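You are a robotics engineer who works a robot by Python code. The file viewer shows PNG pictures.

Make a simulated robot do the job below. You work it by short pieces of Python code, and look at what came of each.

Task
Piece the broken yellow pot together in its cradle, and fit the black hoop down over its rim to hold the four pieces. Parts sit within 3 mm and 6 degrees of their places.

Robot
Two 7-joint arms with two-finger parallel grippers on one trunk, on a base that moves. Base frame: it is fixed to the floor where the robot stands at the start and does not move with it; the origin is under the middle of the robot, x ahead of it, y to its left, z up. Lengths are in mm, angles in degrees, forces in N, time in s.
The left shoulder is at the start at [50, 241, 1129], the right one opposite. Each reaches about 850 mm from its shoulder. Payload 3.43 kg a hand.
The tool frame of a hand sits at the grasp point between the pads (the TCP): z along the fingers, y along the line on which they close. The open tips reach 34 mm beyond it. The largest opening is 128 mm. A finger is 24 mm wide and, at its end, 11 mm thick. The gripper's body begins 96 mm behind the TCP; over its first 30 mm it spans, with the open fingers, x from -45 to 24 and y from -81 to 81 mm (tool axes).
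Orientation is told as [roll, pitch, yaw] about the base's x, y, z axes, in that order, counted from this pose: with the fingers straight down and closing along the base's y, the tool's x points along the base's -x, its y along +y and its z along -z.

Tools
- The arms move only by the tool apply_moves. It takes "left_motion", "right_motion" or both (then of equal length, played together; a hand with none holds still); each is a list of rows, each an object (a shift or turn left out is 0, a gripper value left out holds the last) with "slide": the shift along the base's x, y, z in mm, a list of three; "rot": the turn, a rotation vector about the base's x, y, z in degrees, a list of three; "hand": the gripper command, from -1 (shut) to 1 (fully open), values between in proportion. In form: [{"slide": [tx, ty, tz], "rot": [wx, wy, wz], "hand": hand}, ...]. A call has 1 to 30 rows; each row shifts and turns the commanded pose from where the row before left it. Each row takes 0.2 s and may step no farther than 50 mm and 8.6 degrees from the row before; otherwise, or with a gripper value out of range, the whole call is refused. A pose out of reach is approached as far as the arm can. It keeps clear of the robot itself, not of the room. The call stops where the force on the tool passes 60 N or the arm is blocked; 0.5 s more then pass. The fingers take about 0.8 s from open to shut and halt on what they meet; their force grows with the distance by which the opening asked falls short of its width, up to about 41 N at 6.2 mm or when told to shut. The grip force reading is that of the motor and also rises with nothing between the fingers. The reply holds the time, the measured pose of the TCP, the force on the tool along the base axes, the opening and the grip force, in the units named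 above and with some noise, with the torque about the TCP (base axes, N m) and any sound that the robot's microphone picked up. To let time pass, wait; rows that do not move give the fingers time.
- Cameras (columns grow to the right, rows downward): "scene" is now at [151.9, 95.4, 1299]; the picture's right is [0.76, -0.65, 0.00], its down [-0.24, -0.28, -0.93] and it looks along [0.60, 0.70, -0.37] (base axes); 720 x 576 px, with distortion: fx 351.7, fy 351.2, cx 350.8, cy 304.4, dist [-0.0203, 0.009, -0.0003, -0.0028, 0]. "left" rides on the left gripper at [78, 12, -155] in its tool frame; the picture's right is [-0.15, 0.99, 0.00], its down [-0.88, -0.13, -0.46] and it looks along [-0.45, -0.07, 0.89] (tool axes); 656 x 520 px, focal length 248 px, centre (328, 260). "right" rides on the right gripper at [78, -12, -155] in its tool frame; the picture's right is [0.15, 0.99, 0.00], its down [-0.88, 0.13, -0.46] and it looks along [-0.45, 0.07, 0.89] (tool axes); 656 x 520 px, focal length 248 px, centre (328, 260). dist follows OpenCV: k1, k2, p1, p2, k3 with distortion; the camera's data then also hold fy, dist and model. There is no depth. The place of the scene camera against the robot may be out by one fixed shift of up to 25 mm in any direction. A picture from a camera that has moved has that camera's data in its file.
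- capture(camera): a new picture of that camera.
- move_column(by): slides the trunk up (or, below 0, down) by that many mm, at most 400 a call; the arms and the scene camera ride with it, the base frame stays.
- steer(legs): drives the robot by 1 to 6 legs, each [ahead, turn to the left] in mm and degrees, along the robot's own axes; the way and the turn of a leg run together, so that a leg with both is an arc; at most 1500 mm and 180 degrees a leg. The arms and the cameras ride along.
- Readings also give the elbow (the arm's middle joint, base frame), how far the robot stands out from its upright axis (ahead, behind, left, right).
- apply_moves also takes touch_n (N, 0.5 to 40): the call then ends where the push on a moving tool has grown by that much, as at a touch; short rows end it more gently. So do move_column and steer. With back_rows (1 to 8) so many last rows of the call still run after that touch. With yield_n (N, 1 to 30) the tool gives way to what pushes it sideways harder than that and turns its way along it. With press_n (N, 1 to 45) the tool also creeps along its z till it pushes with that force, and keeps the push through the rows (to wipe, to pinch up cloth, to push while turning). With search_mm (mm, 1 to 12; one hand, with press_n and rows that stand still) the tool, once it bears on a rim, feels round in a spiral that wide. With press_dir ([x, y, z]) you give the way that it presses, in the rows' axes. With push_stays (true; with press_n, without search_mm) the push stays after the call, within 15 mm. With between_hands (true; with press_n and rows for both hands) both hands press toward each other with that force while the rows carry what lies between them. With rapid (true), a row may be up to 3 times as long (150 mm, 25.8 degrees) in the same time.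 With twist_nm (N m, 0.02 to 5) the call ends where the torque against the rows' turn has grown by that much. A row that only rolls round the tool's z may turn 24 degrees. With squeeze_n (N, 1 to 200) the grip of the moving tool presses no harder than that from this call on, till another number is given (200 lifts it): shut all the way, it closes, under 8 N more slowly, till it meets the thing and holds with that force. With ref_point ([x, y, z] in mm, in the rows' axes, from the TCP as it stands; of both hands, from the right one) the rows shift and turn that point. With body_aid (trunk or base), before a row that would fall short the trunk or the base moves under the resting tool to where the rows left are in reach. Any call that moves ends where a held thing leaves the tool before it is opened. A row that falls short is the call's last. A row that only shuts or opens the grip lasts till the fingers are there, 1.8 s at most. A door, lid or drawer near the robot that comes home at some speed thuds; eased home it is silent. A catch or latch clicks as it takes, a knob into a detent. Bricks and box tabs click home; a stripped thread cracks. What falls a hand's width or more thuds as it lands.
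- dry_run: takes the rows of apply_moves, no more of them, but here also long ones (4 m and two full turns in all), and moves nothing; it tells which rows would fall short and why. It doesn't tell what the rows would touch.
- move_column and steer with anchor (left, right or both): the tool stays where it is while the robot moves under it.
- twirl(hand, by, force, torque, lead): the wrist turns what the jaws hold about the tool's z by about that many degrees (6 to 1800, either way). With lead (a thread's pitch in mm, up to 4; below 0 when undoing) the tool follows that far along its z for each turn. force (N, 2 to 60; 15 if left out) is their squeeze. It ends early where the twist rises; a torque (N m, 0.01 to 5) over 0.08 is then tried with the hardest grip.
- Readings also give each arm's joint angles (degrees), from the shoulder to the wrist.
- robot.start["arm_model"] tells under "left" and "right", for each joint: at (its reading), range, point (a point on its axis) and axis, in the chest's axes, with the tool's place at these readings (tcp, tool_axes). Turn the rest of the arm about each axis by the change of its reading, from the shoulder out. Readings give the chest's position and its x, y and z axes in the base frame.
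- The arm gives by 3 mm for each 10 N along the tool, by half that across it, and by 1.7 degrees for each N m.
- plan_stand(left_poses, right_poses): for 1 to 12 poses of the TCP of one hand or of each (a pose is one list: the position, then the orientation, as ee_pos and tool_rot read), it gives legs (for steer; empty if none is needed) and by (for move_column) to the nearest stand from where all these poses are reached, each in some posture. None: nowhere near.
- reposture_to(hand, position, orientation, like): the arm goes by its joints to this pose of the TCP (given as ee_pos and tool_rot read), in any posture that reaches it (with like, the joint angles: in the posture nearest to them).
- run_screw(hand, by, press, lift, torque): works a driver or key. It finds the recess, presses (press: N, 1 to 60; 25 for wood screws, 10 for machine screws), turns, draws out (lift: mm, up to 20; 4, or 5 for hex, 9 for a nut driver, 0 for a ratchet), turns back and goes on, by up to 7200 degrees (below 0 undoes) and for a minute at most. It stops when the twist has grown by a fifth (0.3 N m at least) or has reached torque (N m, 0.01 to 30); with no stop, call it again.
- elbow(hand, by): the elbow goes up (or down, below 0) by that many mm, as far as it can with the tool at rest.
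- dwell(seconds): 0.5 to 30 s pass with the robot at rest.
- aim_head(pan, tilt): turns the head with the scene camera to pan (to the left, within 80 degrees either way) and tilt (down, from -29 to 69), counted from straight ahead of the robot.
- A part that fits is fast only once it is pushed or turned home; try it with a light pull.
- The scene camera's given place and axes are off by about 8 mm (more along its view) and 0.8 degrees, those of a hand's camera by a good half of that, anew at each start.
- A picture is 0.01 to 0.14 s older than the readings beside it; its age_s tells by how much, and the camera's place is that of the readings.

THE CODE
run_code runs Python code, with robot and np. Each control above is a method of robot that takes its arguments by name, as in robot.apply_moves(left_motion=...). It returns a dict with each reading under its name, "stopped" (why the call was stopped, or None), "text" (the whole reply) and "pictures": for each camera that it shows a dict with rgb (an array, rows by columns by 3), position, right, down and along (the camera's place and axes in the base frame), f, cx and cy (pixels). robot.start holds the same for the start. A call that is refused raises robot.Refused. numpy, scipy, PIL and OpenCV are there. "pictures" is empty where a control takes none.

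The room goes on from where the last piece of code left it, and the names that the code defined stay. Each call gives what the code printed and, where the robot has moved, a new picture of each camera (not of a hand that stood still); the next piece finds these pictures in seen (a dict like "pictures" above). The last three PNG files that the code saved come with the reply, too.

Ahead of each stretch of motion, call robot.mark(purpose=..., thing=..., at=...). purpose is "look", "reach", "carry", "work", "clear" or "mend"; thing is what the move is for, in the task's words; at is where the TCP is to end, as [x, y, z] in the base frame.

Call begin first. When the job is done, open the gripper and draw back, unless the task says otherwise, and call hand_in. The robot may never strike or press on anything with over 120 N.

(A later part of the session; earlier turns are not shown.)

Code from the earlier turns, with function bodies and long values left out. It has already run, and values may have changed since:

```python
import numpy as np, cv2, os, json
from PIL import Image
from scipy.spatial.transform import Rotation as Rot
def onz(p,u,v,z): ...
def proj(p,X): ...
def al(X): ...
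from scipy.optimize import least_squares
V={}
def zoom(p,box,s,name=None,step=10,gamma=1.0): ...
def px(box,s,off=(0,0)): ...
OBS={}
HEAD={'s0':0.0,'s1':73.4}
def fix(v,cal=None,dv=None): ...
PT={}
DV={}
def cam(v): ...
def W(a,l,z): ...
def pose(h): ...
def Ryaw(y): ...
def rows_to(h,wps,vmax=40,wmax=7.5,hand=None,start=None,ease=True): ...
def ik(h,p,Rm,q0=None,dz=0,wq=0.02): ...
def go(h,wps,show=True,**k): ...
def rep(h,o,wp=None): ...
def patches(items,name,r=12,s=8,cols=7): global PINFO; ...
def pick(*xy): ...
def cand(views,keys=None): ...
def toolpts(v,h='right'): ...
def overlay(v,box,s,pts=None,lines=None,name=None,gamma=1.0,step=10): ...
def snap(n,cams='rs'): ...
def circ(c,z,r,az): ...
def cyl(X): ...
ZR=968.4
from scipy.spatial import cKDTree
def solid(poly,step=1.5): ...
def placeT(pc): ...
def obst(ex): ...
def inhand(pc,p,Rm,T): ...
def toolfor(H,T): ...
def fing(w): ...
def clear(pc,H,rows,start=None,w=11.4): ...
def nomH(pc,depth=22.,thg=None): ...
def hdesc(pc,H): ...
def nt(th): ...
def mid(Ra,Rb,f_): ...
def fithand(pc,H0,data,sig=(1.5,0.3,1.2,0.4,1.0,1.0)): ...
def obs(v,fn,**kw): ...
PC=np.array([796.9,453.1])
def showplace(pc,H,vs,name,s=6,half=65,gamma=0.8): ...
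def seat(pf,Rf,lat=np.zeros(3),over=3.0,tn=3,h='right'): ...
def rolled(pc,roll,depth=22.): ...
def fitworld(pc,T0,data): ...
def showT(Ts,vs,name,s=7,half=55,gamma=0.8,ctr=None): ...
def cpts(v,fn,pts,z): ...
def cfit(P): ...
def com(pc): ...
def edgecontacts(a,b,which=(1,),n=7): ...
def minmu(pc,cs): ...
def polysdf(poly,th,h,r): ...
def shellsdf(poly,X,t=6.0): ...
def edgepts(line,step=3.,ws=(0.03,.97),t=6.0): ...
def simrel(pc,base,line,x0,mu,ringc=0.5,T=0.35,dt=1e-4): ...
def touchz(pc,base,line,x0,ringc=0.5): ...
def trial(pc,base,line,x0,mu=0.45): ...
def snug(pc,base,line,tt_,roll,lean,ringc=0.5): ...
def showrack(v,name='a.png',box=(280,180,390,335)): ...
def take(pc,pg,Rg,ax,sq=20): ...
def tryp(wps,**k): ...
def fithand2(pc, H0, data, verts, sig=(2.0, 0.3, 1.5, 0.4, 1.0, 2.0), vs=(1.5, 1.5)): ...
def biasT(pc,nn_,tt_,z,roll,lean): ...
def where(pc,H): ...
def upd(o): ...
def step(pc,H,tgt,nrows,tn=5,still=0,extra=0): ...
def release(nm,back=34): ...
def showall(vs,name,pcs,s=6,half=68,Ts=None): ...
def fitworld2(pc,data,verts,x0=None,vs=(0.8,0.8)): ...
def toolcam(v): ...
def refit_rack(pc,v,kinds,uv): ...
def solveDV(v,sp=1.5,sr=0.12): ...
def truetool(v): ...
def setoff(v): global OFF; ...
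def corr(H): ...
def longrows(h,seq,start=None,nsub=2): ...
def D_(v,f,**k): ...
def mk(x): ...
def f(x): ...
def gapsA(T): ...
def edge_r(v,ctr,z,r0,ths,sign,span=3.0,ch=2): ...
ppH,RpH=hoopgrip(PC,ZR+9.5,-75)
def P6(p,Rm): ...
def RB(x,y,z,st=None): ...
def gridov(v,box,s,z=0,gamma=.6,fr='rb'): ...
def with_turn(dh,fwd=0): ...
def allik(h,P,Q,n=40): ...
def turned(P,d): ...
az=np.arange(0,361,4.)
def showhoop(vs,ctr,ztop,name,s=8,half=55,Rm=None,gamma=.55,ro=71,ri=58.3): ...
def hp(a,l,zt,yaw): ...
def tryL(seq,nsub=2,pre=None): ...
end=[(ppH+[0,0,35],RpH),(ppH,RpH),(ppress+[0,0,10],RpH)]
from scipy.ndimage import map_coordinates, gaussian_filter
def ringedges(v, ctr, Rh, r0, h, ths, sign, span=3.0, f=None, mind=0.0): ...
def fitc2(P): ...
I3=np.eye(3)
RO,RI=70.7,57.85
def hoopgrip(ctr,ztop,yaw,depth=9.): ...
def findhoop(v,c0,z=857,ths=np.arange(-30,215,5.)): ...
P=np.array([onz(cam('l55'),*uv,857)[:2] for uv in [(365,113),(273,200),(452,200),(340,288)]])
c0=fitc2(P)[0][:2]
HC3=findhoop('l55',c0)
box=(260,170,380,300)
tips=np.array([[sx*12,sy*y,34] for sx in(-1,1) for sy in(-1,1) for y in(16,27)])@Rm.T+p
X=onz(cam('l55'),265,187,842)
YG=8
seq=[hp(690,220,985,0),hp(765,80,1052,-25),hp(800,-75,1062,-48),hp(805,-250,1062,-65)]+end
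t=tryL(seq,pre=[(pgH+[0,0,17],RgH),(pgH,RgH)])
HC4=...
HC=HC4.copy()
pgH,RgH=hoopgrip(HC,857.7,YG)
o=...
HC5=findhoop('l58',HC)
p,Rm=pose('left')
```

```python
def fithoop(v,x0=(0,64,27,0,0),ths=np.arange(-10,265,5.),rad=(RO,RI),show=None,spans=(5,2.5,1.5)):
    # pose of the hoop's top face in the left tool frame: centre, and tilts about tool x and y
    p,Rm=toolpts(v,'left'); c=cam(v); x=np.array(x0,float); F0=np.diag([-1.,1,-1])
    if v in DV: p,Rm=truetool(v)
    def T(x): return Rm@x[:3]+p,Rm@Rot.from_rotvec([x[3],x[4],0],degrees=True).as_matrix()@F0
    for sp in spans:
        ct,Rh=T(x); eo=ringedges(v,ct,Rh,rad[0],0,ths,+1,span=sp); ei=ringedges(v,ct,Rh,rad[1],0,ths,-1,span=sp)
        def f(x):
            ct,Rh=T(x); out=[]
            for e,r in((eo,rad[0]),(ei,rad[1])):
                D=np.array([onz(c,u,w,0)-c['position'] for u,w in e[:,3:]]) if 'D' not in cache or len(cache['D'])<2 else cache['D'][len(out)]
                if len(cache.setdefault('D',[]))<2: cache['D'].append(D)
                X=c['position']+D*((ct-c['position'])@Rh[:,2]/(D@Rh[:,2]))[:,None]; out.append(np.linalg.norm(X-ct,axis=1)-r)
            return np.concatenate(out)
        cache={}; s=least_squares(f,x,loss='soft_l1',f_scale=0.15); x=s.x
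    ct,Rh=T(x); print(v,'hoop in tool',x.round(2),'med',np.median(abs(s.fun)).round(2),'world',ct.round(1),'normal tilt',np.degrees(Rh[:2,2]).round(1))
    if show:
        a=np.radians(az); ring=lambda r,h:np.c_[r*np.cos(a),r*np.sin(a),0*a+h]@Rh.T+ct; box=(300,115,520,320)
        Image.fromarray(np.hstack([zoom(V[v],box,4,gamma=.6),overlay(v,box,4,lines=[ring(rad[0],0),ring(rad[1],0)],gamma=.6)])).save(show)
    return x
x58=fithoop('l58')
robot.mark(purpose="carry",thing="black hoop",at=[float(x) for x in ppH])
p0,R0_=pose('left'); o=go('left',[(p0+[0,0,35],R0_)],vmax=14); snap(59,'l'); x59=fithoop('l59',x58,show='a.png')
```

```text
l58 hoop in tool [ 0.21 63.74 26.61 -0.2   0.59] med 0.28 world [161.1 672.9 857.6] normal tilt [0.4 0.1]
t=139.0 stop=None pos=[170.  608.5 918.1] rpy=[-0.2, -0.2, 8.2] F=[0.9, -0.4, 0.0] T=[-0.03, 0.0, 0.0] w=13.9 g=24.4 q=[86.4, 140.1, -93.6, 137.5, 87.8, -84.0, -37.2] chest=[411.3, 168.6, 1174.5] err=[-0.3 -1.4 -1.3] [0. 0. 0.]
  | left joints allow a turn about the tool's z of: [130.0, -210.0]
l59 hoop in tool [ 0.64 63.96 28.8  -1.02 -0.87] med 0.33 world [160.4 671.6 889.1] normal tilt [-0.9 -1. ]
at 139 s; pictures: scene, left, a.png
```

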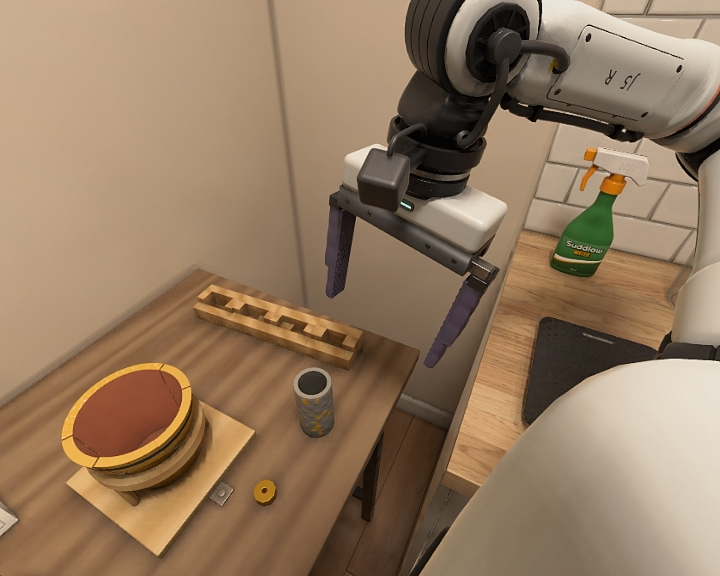

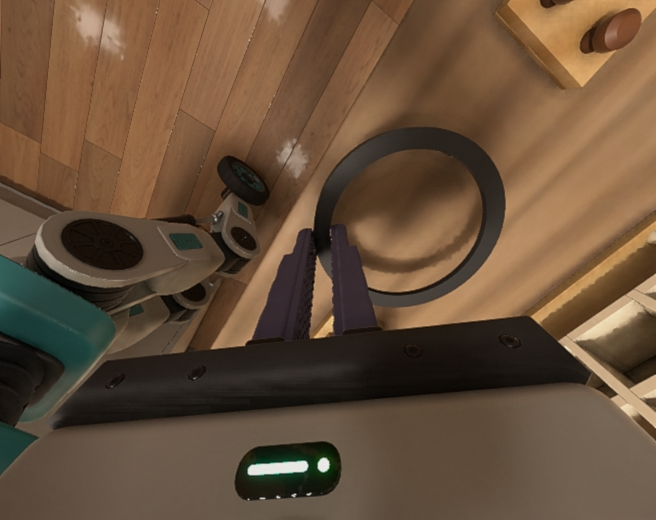

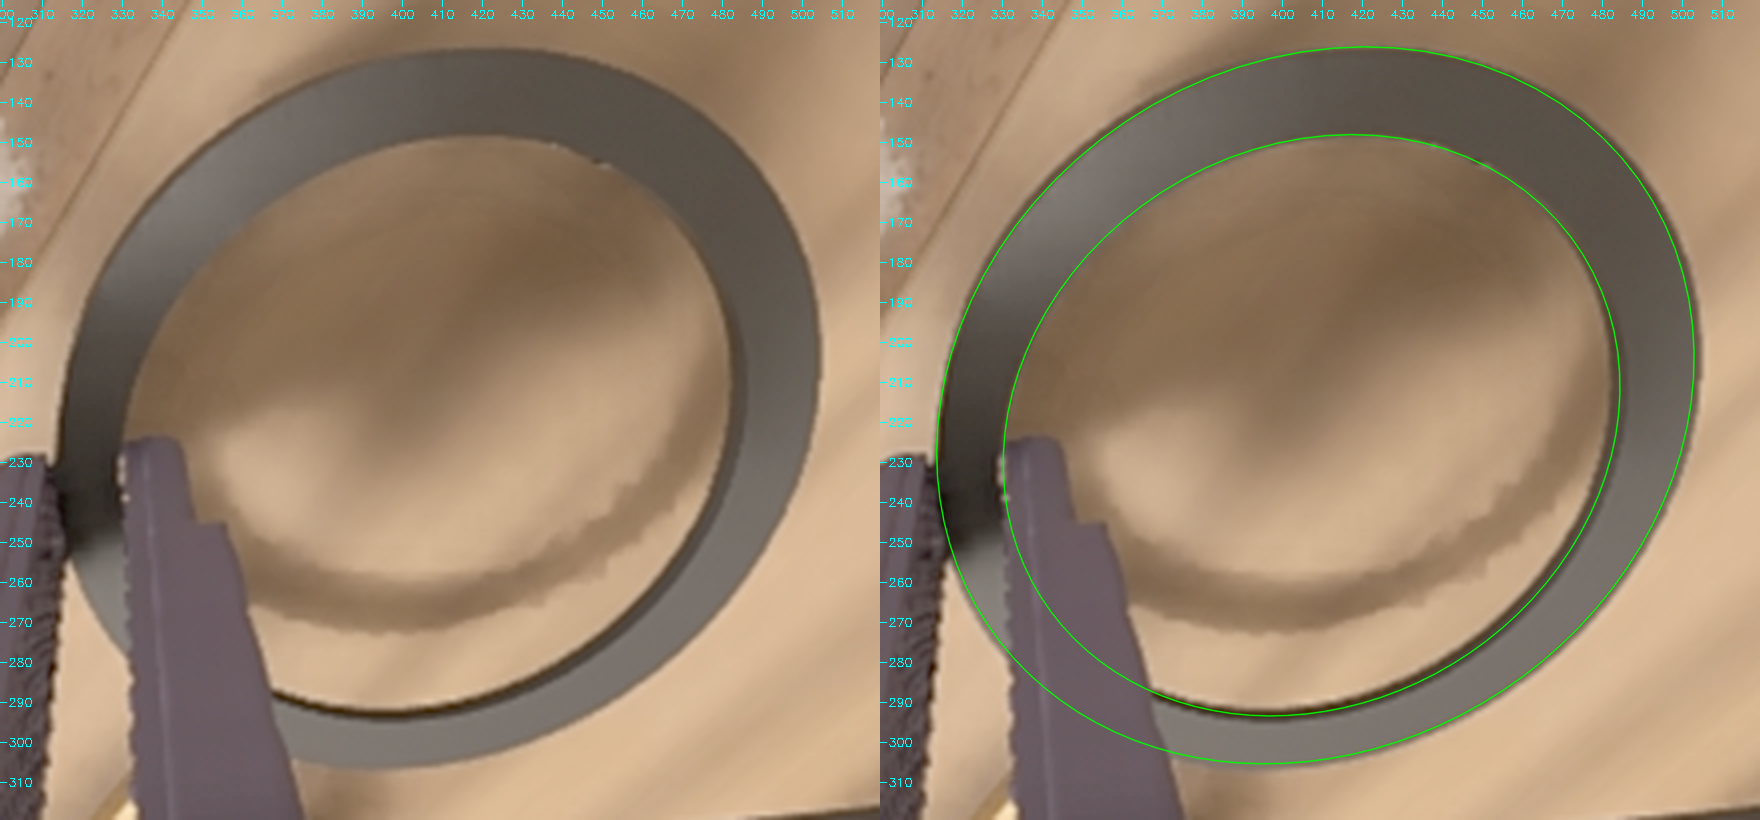

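```python
def hfit2(v,x0,ths_o=np.arange(-10,125,4.),ths_i=np.arange(135,262,4.)):
    # only edges that belong to the top face: outer edge on the far side, inner edge on the camera's side
    p,Rm=toolpts(v,'left'); F0=np.diag([-1.,1,-1]); ct=Rm@x0[:3]+p; Rh=Rm@Rot.from_rotvec([x0[3],x0[4],0],degrees=True).as_matrix()@F0
    eo=ringedges(v,ct,Rh,RO,0,ths_o,+1,span=2); ei=ringedges(v,ct,Rh,RI,0,ths_i,-1,span=2); return eo,ei
for v in('l58','l59'):
    eo,ei=hfit2(v,x58); print(v,eo[::3,1].round(1),ei[::3,1].round(1))
HH=np.array([0.2,63.9,27.0])
def hp(a,l,zt,yaw): Rm=Ryaw(yaw); X=W(a,l,zt); return X-Rm@np.r_[HH[:2],0],Rm
aP,lP=al(np.r_[PC,0]); YP=-75
wH=[hp(672,222,985,2),hp(735,150,1043,-14),hp(790,-20,1064,-41),hp(806,-210,1062,-62),hp(aP,lP+40,1046,-74),hp(aP,lP,1032,YP)]
rows=rows_to('left',wH,vmax=38,wmax=6); print(len(rows)); print(robot.dry_run(left_motion=rows)['text'])
def box_(a0,a1,l0,l1,z0,z1): return np.array([W(a,l,z) for a in np.arange(a0,a1+1,6) for l in np.arange(l0,l1+1,6) for z in np.arange(z0,z1+1,6)])
OB={'post':box_(672,730,40,85,900,967),'handle':box_(685,715,0,112,925,958),'pin':box_(692,704,-82,-68,900,1014),'cab':box_(828,900,120,370,900,1012),'yel':box_(790,860,-110,-40,900,950),'pot':circ(PC,ZR,66,az),'poster':np.array([W(898+(z-843)*0.3,l,z) for z in np.arange(843,1115,6) for l in np.arange(-275,130,6)])}
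TR={k:cKDTree(x) for k,x in OB.items()}
a_=np.radians(np.arange(0,360,6.)); body=np.vstack([np.c_[HH[0]+RO*np.cos(a_),HH[1]+RO*np.sin(a_),0*a_+HH[2]+15.5],fing(14)])
P,Q=pose('left'); out=[]
for r in rows:
    for k in range(2):
        P=P+np.array(r['slide'])/2; Q=Rot.from_rotvec(np.array(r['rot'])/2,degrees=True).as_matrix()@Q; out.append([TR[k].query(body@Q.T+P)[0].min() for k in TR])
print(dict(zip(TR,np.min(out,0).round())))
```

```text
l58 [70.  70.2 70.4 70.4 70.4 70.4 70.6 70.7 70.8 70.7 70.6 70.7] [56.8 57.3 57.8 57.8 58.  57.9 57.9 57.7 57.5 57.7 57.9]
l59 [71.1 70.7 70.4 70.3 70.2 70.4 70.5 70.7 70.6 70.5 70.4 70.4] [57.8 57.8 57.7 58.9 58.9 58.8 58.5 58.2 58.7 58.7 58.9]
20
every row is in reach
{'post': np.float64(30.0), 'handle': np.float64(27.0), 'pin': np.float64(21.0), 'cab': np.float64(6.0), 'yel': np.float64(72.0), 'pot': np.float64(22.0), 'poster': np.float64(67.0)}
at 139 s; pictures: scene
```

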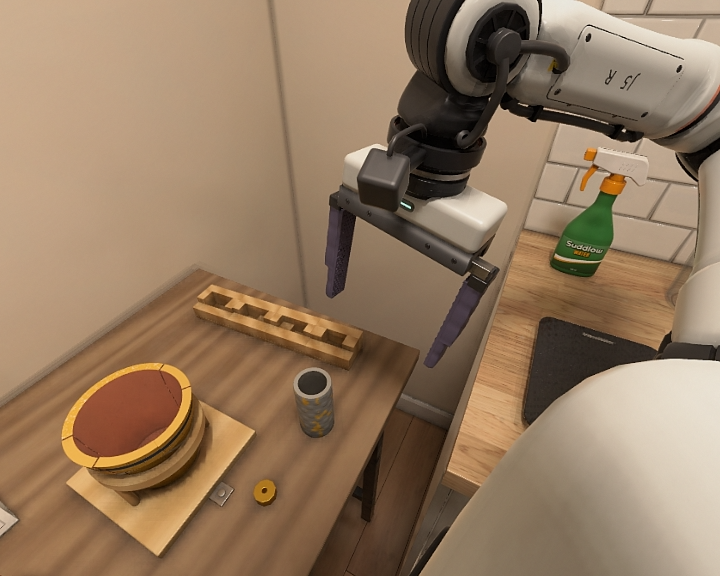

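```python
wH=[hp(668,222,988,2),hp(708,135,1050,-14),hp(780,-20,1070,-40),hp(806,-210,1064,-62),hp(aP,lP+40,1046,-74),hp(aP,lP,1032,YP)]
rows=rows_to('left',wH,vmax=38,wmax=6); print(len(rows)); r=robot.dry_run(left_motion=rows)['text']; print(r)
P,Q=pose('left'); out=[]
for r_ in rows:
    for k in range(2):
        P=P+np.array(r_['slide'])/2; Q=Rot.from_rotvec(np.array(r_['rot'])/2,degrees=True).as_matrix()@Q; out.append([TR[k].query(body@Q.T+P)[0].min() for k in TR])
cl=dict(zip(TR,np.min(out,0).round())); print(cl)
if r.startswith('every') and min(cl.values())>18:
    o=upd(robot.apply_moves(left_motion=rows)); rep('left',o,wH[-1]); snap(60,'lsr')
    patches(cand(['l60'],['bFL','bFR','bBL','bBR','brass','screw','lTL','lTR','lBR','lBL','rimLi','rimRi','drain']),'b.png')
    Image.fromarray(np.hstack([zoom(V['l60'],(300,115,520,320),4,gamma=.7),zoom(V['s60'],(10,315,230,520),4,gamma=.7)])).save('a.png')
```

```text
20
every row is in reach
{'post': np.float64(33.0), 'handle': np.float64(27.0), 'pin': np.float64(22.0), 'cab': np.float64(33.0), 'yel': np.float64(75.0), 'pot': np.float64(22.0), 'poster': np.float64(67.0)}
t=143.5 stop=None pos=[ 732.1  436.4 1034.6] rpy=[-0.2, 0.3, -75.3] F=[-0.3, -0.5, 0.2] T=[0.02, 0.07, 0.0] w=13.9 g=24.2 q=[99.7, 8.7, -83.9, 89.1, 99.5, -98.0, -36.6] chest=[410.9, 168.1, 1173.0] err=[-3.129  0.032  2.6  ] [ 0.239  0.27  -0.299]
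  | left joints allow a turn about the tool's z of: [130.0, -240.0]
at 143 s; pictures: scene, left, b.png, a.png
```

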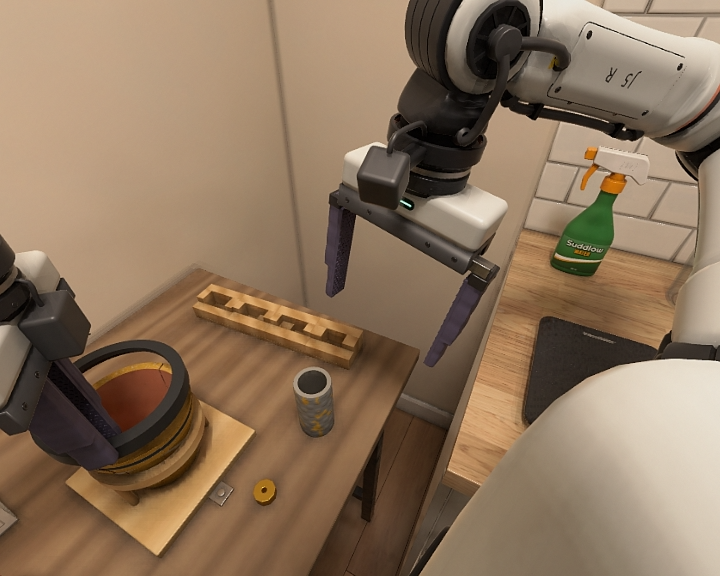

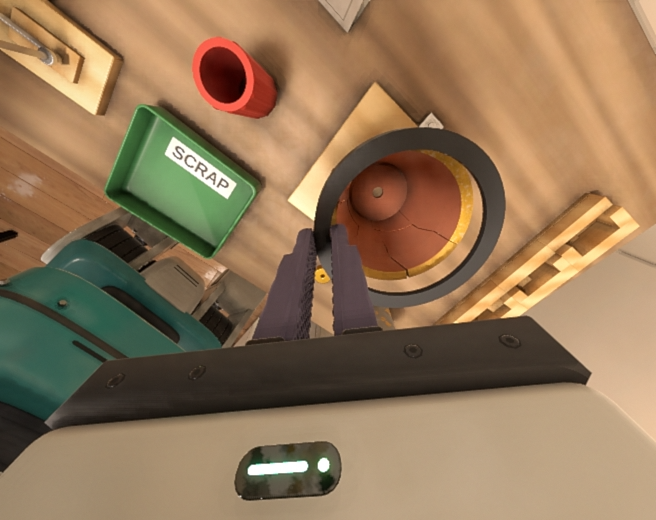

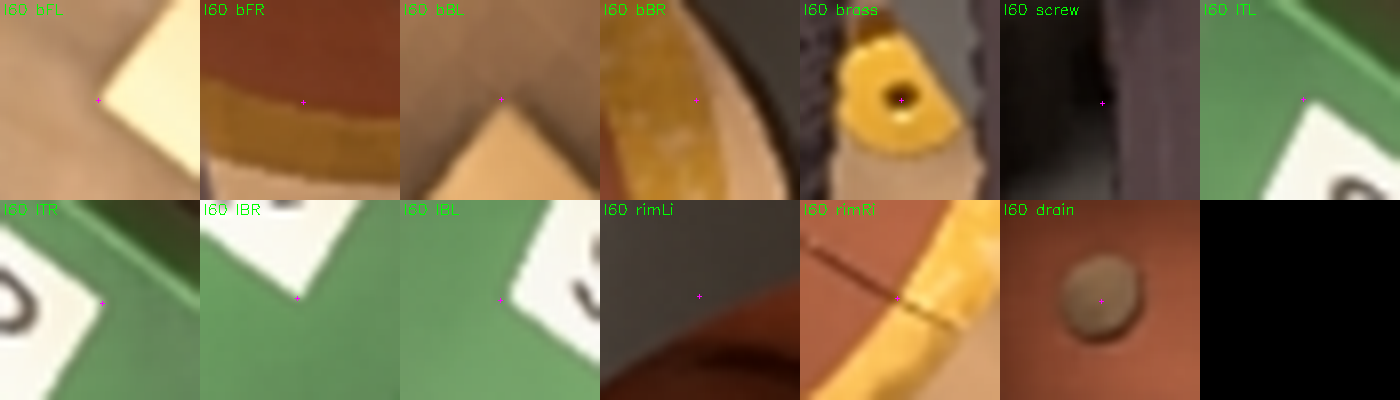

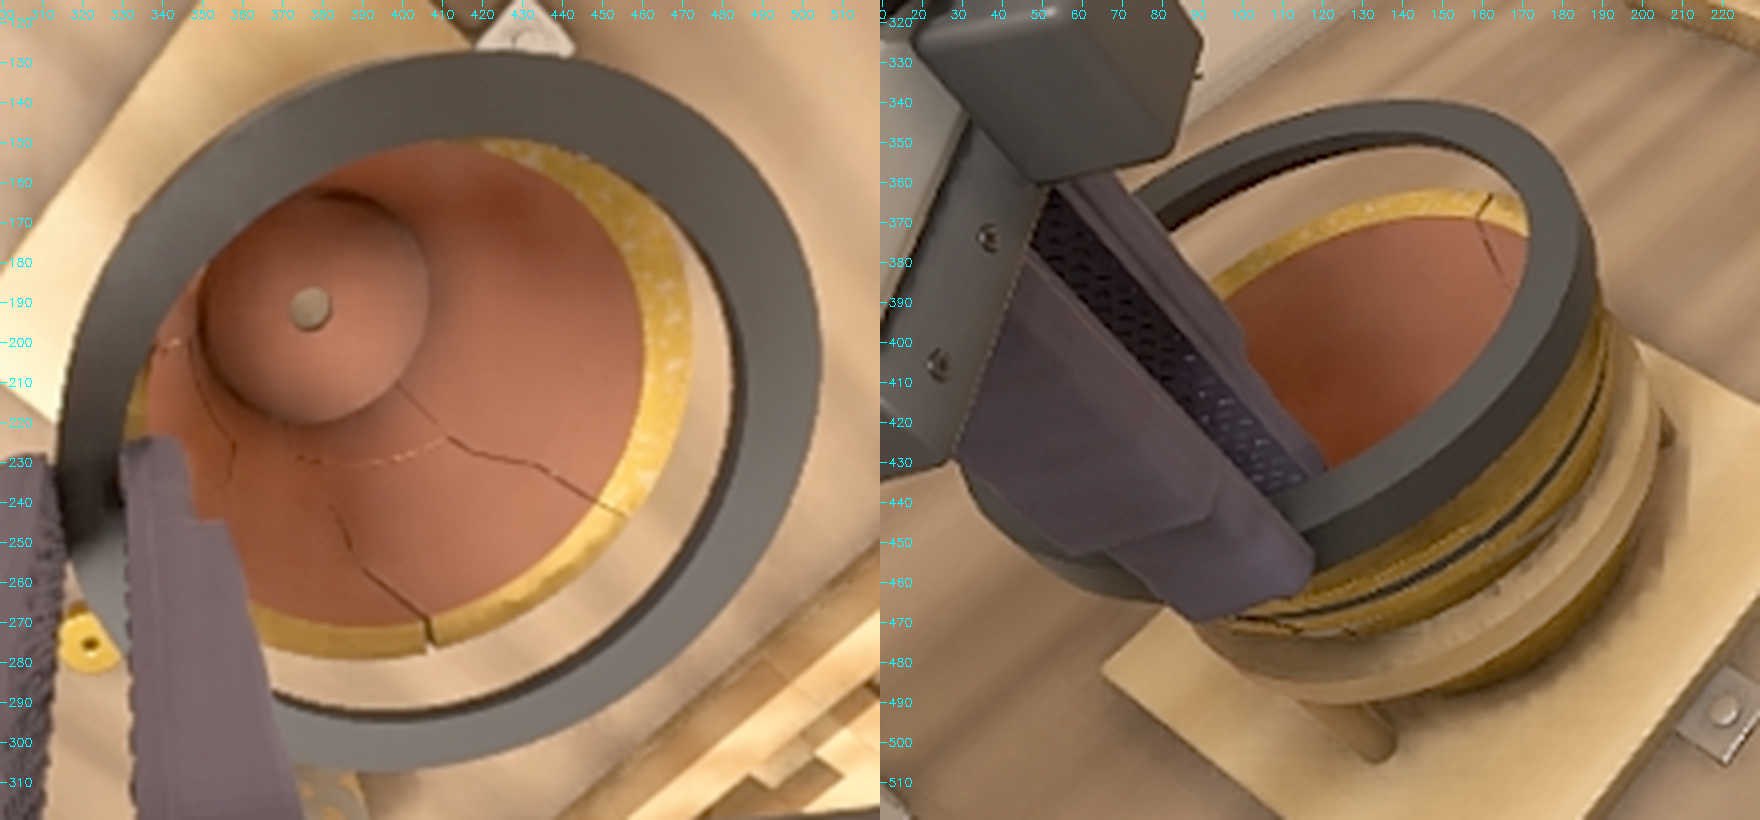

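```python
pick((99,100),(505,99),(901,96),(1310,97),(106,303),(299,300),(507,298),(899,297))
solveDV('l60')
patches(cand(['s60','r60'],['bFL','bFR','bBL','bBR','brass','screw','rimRi','rimRo','grey','kFF','kFN','kBN','railF','sideF']),'b.png',r=10,s=10)
Image.fromarray(np.hstack([zoom(V['r60'],(420,0,656,130),6,gamma=.7)])).save('a.png')
```

```text
l60 DV [-0.15 -0.09  0.54 -0.01  0.04  0.04] res [-0.1  0.   0.3 -0.1  0.3  0.3 -0.2  0.1 -0.  -0.1  0.2 -0.4 -0.2  0.1 -0.2  0.1] tcp offset [-0.2 -0.1  0.5]
at 143 s; pictures: b.png, a.png
```

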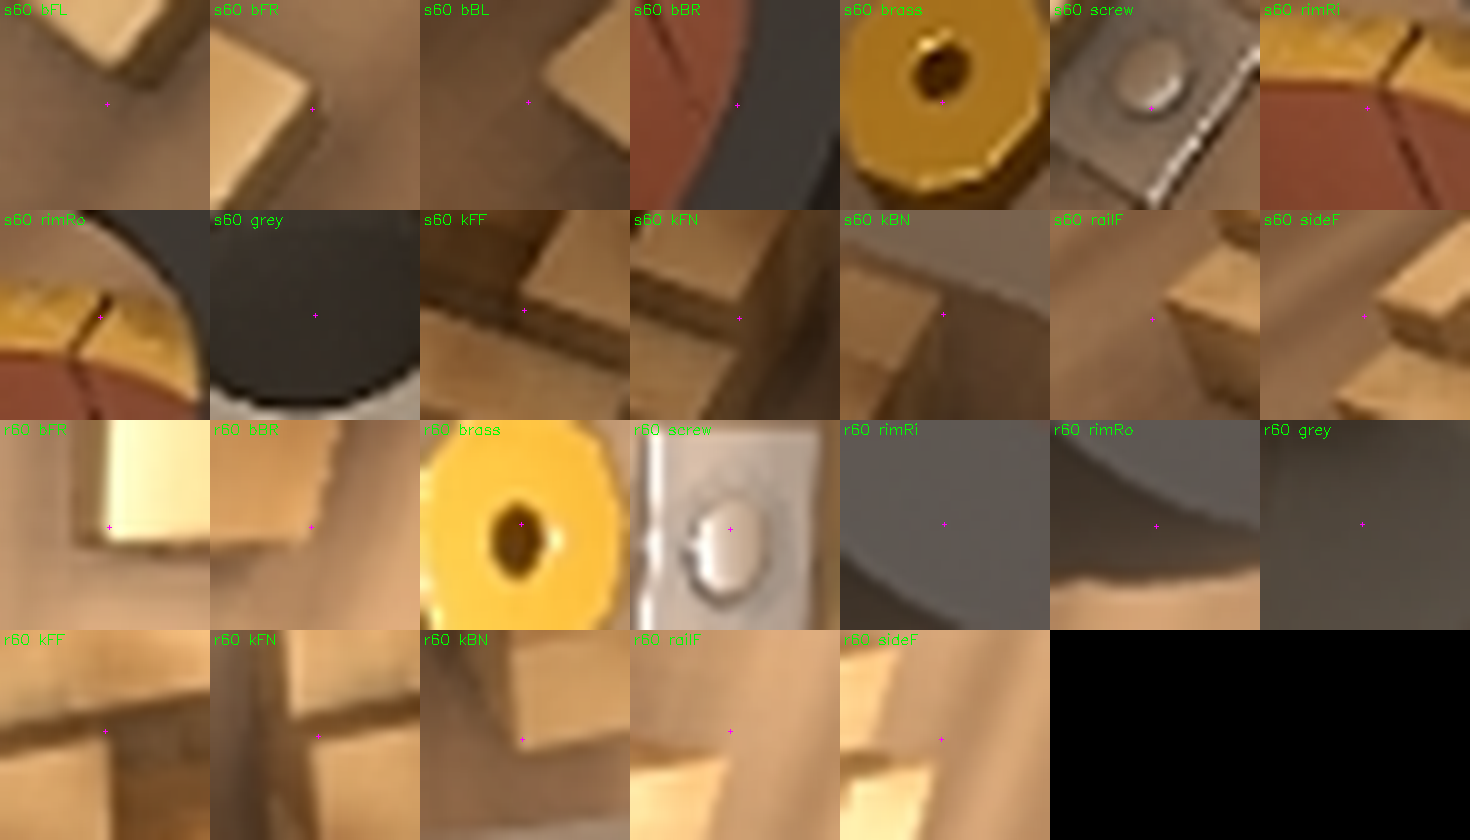

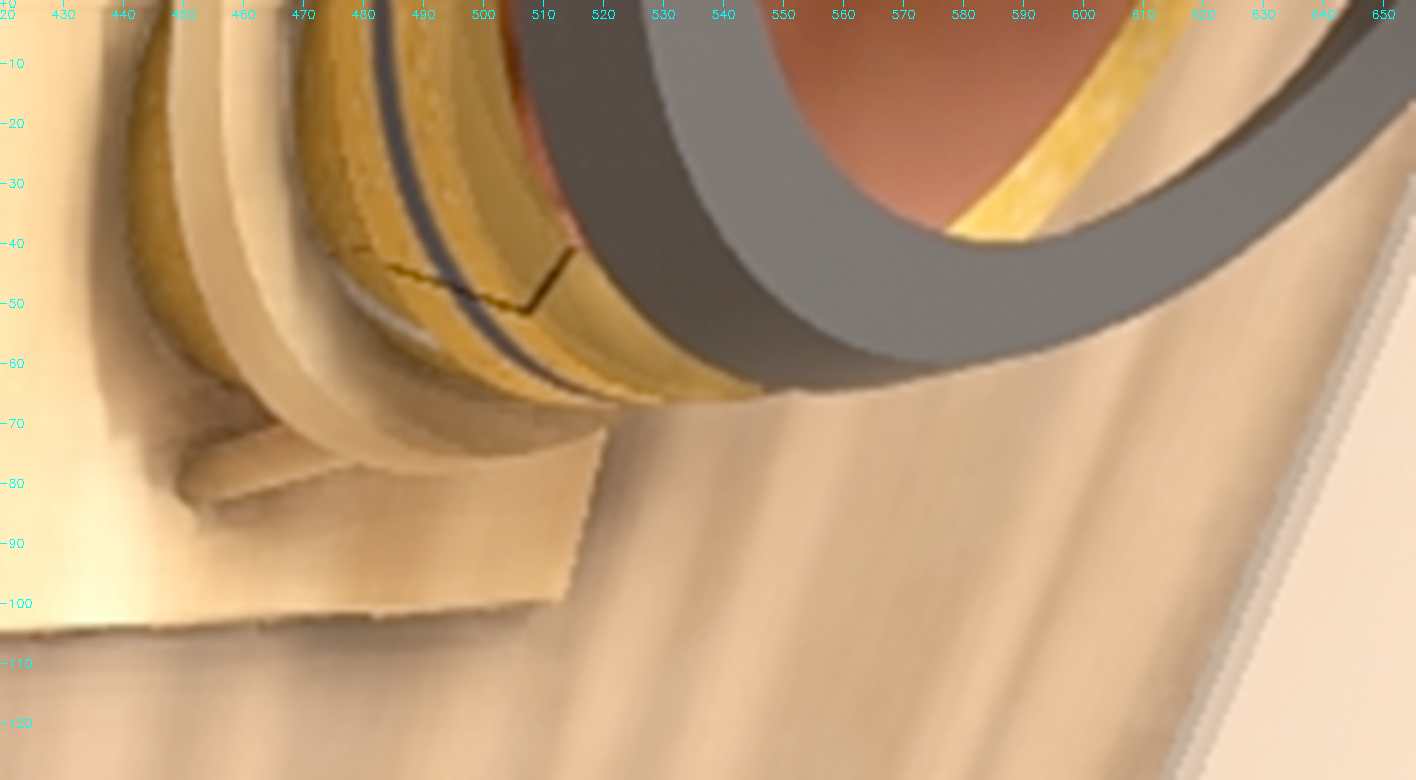

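```python
for v in ['s51','s54']+['s%d'%i for i in range(60,90)]: HEAD[v]=43.0
pick((110,72),(313,89),(541,73),(940,71),(1149,76),(1380,80),(105,290),(106,543),(309,541),(516,542),(728,549))
f6=px((420,0),6); OBS['rimRo']['r60']=f6(530,313); OBS['rimRi']['r60']=f6(576,247)
def solveC(v,sp=3,sr=0.3):
    ks=[k for k in OBS if v in OBS[k] and k in PT]; X=np.array([PT[k] for k in ks]); uv=np.array([OBS[k][v] for k in ks])
    s=least_squares(lambda d:np.r_[d/([sp]*3+[sr]*3),((proj(fix(v,None,d),X)-uv)/0.35).ravel()],np.zeros(6),loss='soft_l1',f_scale=2); DV[v]=s.x; print(v,s.x.round(2),(s.fun[6:]*.35).round(1))
solveC('s60'); solveC('r60',2,0.15)
def ringP(x,r,h,th):
    a=np.radians(th); return np.c_[r*np.cos(a),r*np.sin(a),0*a+h]@Rot.from_rotvec([x[3],x[4],0],degrees=True).as_matrix().T+x[:3]
def findedges(v,x,r,h,th,span=2.5,mind=6):
    c=cam(v); im=c['rgb'].astype(float)**0.7*5; uv=proj(c,ringP(x,r,h,th)); tg=proj(c,ringP(x,r,h,th+.5))-uv; tg/=np.linalg.norm(tg,axis=1)[:,None]; nr=np.c_[tg[:,1],-tg[:,0]]
    ss=np.arange(-span,span+.01,.1); Hh,Ww=im.shape[:2]; Pp=uv[:,None,None]+ss[None,:,None,None]*nr[:,None,None]+np.array([-1,0,1.])[None,None,:,None]*tg[:,None,None]
    f_=np.stack([map_coordinates(im[...,k],[Pp[...,1],Pp[...,0]],order=3,mode='nearest').mean(2) for k in range(3)],-1)
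    d=np.linalg.norm(np.gradient(f_,axis=1),axis=2)/.1; i=d.argmax(1); ok=(i>0)&(i<len(ss)-1)&(d.max(1)>mind)&(uv[:,0]>3)&(uv[:,0]<Ww-3)&(uv[:,1]>3)&(uv[:,1]<Hh-3)
    return th[ok],(uv+ss[i][:,None]*nr)[ok],nr[ok]
def fitH(spec,x0,dims=None,free=True,show=None,boxes=None):
    # spec: (view, 'ot'|'ob'|'it', from, to)
    x=np.r_[x0[:5],dims if dims is not None else HD_]; x00=x.copy()
    rh=lambda x,k:{'ot':(x[5],0),'ob':(x[5],-x[7]),'it':(x[6],0)}[k]
    for sp in (3,2,1.5):
        E=[(v,k)+findedges(v,x,*rh(x,k),np.arange(a,b,3.),span=sp) for v,k,a,b in spec]; cs={v:cam(v) for v,*_ in spec}
        f=lambda x:np.r_[np.concatenate([((proj(cs[v],ringP(x,*rh(x,k),th))-uv)*nr).sum(1) for v,k,th,uv,nr in E if len(th)]),(x[5:]-x00[5:])*(0.5 if free else 50)]
        s=least_squares(f,x,loss='soft_l1',f_scale=0.3); x=s.x
    print('hoop dx,dy',(x[:2]-PC).round(2),'top over rim',round(x[2]-ZR,2),'tilt',x[3:5].round(2),'dims',x[5:].round(2),'med',np.median(abs(s.fun)).round(2))
    if show:
        ims=[]
        for v in dict.fromkeys(v for v,*_ in spec):
            box={'l':(300,115,520,320),'s':(30,325,250,530),'r':(436,0,656,205)}[v[0]]
            ims.append(overlay(v,box,4,lines=[ringP(x,*rh(x,k),np.arange(a,b,3.)) for vv,k,a,b in spec if vv==v]+[(circ(PC,ZR,65.6,az),(255,0,255))],gamma=.7))
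        ims+=[0*ims[0]]*(len(ims)%2); Image.fromarray(np.vstack([np.hstack(ims[i:i+2]) for i in range(0,len(ims),2)])).save(show)
    return x
HD_=np.array([RO,RI,15.5])
p,Rm=truetool('l60'); x0=np.r_[Rm@HH+p,0,0]; print(x0[:2]-PC,x0[2]-ZR)
def specs(n): return [(f'l{n}','ot',-110,60),(f'l{n}','it',60,175),(f'l{n}','it',-105,10),(f's{n}','ot',-40,45),(f's{n}','ot',215,300),(f's{n}','ob',220,285),(f's{n}','it',225,300),(f'r{n}','ot',-75,50),(f'r{n}','ob',-75,-10),(f'r{n}','it',-75,0)]
xH=fitH(specs(60),x0,show='a.png')
```

```text
s60 [-5.19 -1.09 -1.08 -0.01 -0.05  0.12] [ 0.2  0.2 -0.6  0.2  0.  -0.5  0.1 -0.2  0.2  0.3  0.4  0.3 -0.3 -0.3]
r60 [ 10.98 -24.76  77.05  -0.26   1.22  -0.62] [ 10.5   0.9   2.7   2.1  -6.1 -10.8   0.2  -1.7  -6.6   2.2 -20.7 -10.9]
[-3.417 -0.245] 39.472691171745396
hoop dx,dy [-2.95 -0.83] top over rim 39.36 tilt [0.42 0.08] dims [71.37 58.3  17.52] med 0.13
at 143 s; pictures: a.png
```

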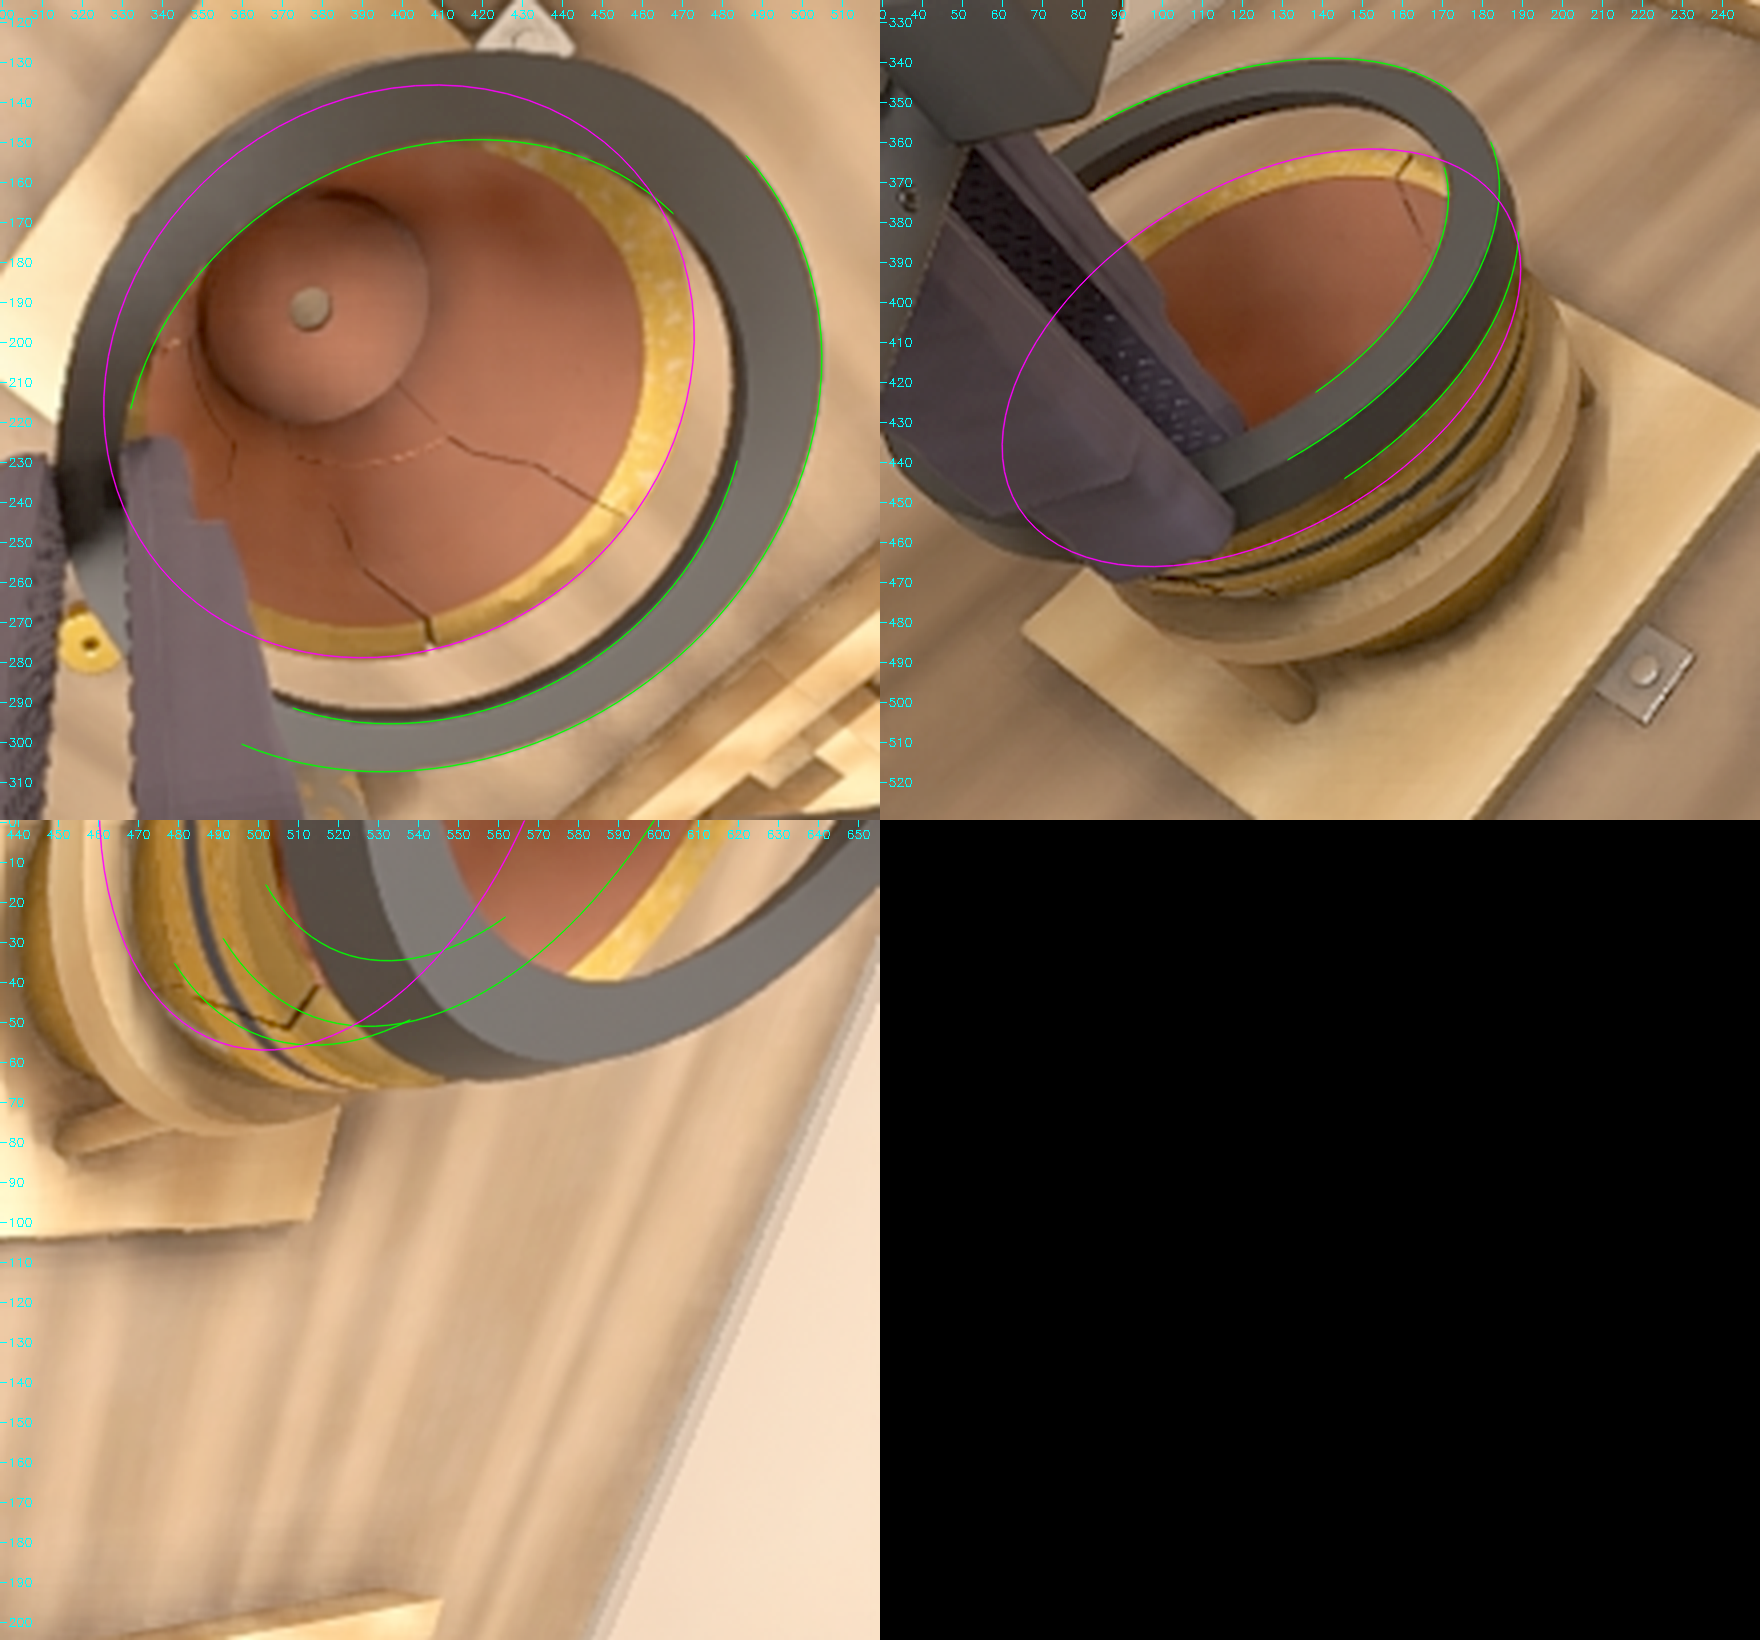

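```python
del OBS['rimRo']['r60'],OBS['rimRi']['r60']
solveC('r60',2,0.15)
for nm,uv in(('ACo',f6(530,313)),('ACi',f6(576,247))): print(nm,cyl(onz(cam('r60'),*uv,ZR)))
xH=fitH(specs(60),x0,show='a.png')
xH2=fitH([s for s in specs(60) if s[0][0]!='r'],x0)
xH3=fitH([s for s in specs(60) if s[0][0]!='s'],x0)
# true rim outline: outer top edge in r49 and s51 / s54
DV['s54']=DV['s60']; xp=np.r_[PC,ZR,0,0]; th=np.arange(0,360,10.)
for v in('r49','s54','l60'):
    out={}
    for nm,r in(('o',65.8),('i',55.8)):
        t_,uv,nr=findedges(v,xp,r,0,th,span=2.2); out[nm]={int(a):round(float(np.linalg.norm(onz(cam(v),*u,ZR)[:2]-PC)),1) for a,u in zip(t_,uv)}
    print(v,[(a,out['o'].get(a),out['i'].get(a)) for a in range(0,360,10)])
```

```text
r60 [-0.8   1.39 -0.61  0.01  0.06 -0.01] [-0.  -0.   0.2  0.1 -0.1 -0.1 -0.1  0.1]
ACo [292.6   0.   65.9]
ACi [292.5   0.   56.7]
hoop dx,dy [-3.31 -0.88] top over rim 39.85 tilt [0.73 0.09] dims [71.27 58.29 17.63] med 0.13
hoop dx,dy [-2.87 -0.83] top over rim 39.32 tilt [0.42 0.13] dims [71.37 58.33 17.63] med 0.11
hoop dx,dy [-3.35 -0.91] top over rim 39.99 tilt [0.92 0.02] dims [71.25 58.27 17.64] med 0.13
r49 [(0, None, 56.6), (10, 64.4, 55.8), (20, 66.4, 55.8), (30, 66.5, 55.7), (40, 66.4, 55.5), (50, 66.3, 55.5), (60, 66.2, 55.5), (70, 66.2, 55.7), (80, 66.0, 55.5), (90, 65.9, 55.5), (100, 66.0, 55.2), (110, 65.7, 55.2), (120, 65.9, 55.5), (130, 65.8, 55.6), (140, 65.9, 55.6), (150, 67.1, 55.7), (160, 65.6, 55.8), (170, 65.8, 56.0), (180, 65.5, 55.4), (190, 65.6, 55.3), (200, 66.2, 55.7), (210, 66.6, 56.0), (220, 67.1, 56.2), (230, 67.5, 56.9), (240, 67.4, 56.9), (250, 67.1, 56.8), (260, 67.0, 56.8), (270, 67.1, 56.8), (280, 66.8, 56.7), (290, 66.9, 56.5), (300, 66.4, 56.5), (310, 66.3, 57.6), (320, 65.7, 56.0), (330, 64.1, 55.7),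 (340, None, None), (350, None, None)]
s54 [(0, 65.1, 55.5), (10, 65.4, 55.1), (20, 65.8, 55.3), (30, 65.2, 54.9), (40, 65.3, 54.9), (50, 65.3, 55.1), (60, 65.3, 55.3), (70, 65.2, 55.0), (80, 65.2, 55.2), (90, 65.2, 55.2), (100, 65.2, 55.0), (110, 65.1, 55.1), (120, 64.7, 55.5), (130, 65.6, 55.7), (140, 65.9, 56.0), (150, 66.2, 56.2), (160, 66.2, 56.3), (170, 65.9, 57.2), (180, 65.8, 55.8), (190, 65.9, 55.8), (200, 66.4, 56.3), (210, 66.7, 56.4), (220, 67.0, 56.9), (230, 68.0, 57.5), (240, 67.8, 57.4), (250, 67.6, 57.4), (260, 67.3, 57.2), (270, 67.6, 56.8), (280, 66.7, 56.7), (290, 66.7, 56.6), (300, 66.2, 56.2), (310, 66.0, 56.1), (320, 65.8, 55.9), (330, 65.8, 55.8), (340, 65.4, 55.4), (350, 65.2, 55.5)]
l60 [(0, 65.7, 55.5), (10, 65.6, 55.5), (20, 65.3, 55.4), (30, 65.2, 55.4), (40, 67.4, 55.3), (50, 64.7, 55.1), (60, None, 55.0), (70, None, 54.9), (80, None, 54.9), (90, None, 55.7), (100, None, 55.0), (110, None, None), (120, None, None), (130, None, None), (140, None, 54.5), (150, None, None), (160, None, 55.2), (170, None, 55.4), (180, None, 55.9), (190, None, 55.7), (200, None, 56.6), (210, 65.6, None), (220, 65.9, None), (230, None, None), (240, None, None), (250, None, 57.1), (260, 66.8, 56.9), (270, 66.9, 57.2), (280, 66.5, 57.0), (290, 66.8, 56.7), (300, 66.2, 56.0), (310, 66.2, 55.9), (320, 66.0, 55.8), (330, 66.4, 55.8), (340, 66.1, 55.7), (350, 66.0, 55.6)]
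at 143 s; pictures: a.png
```

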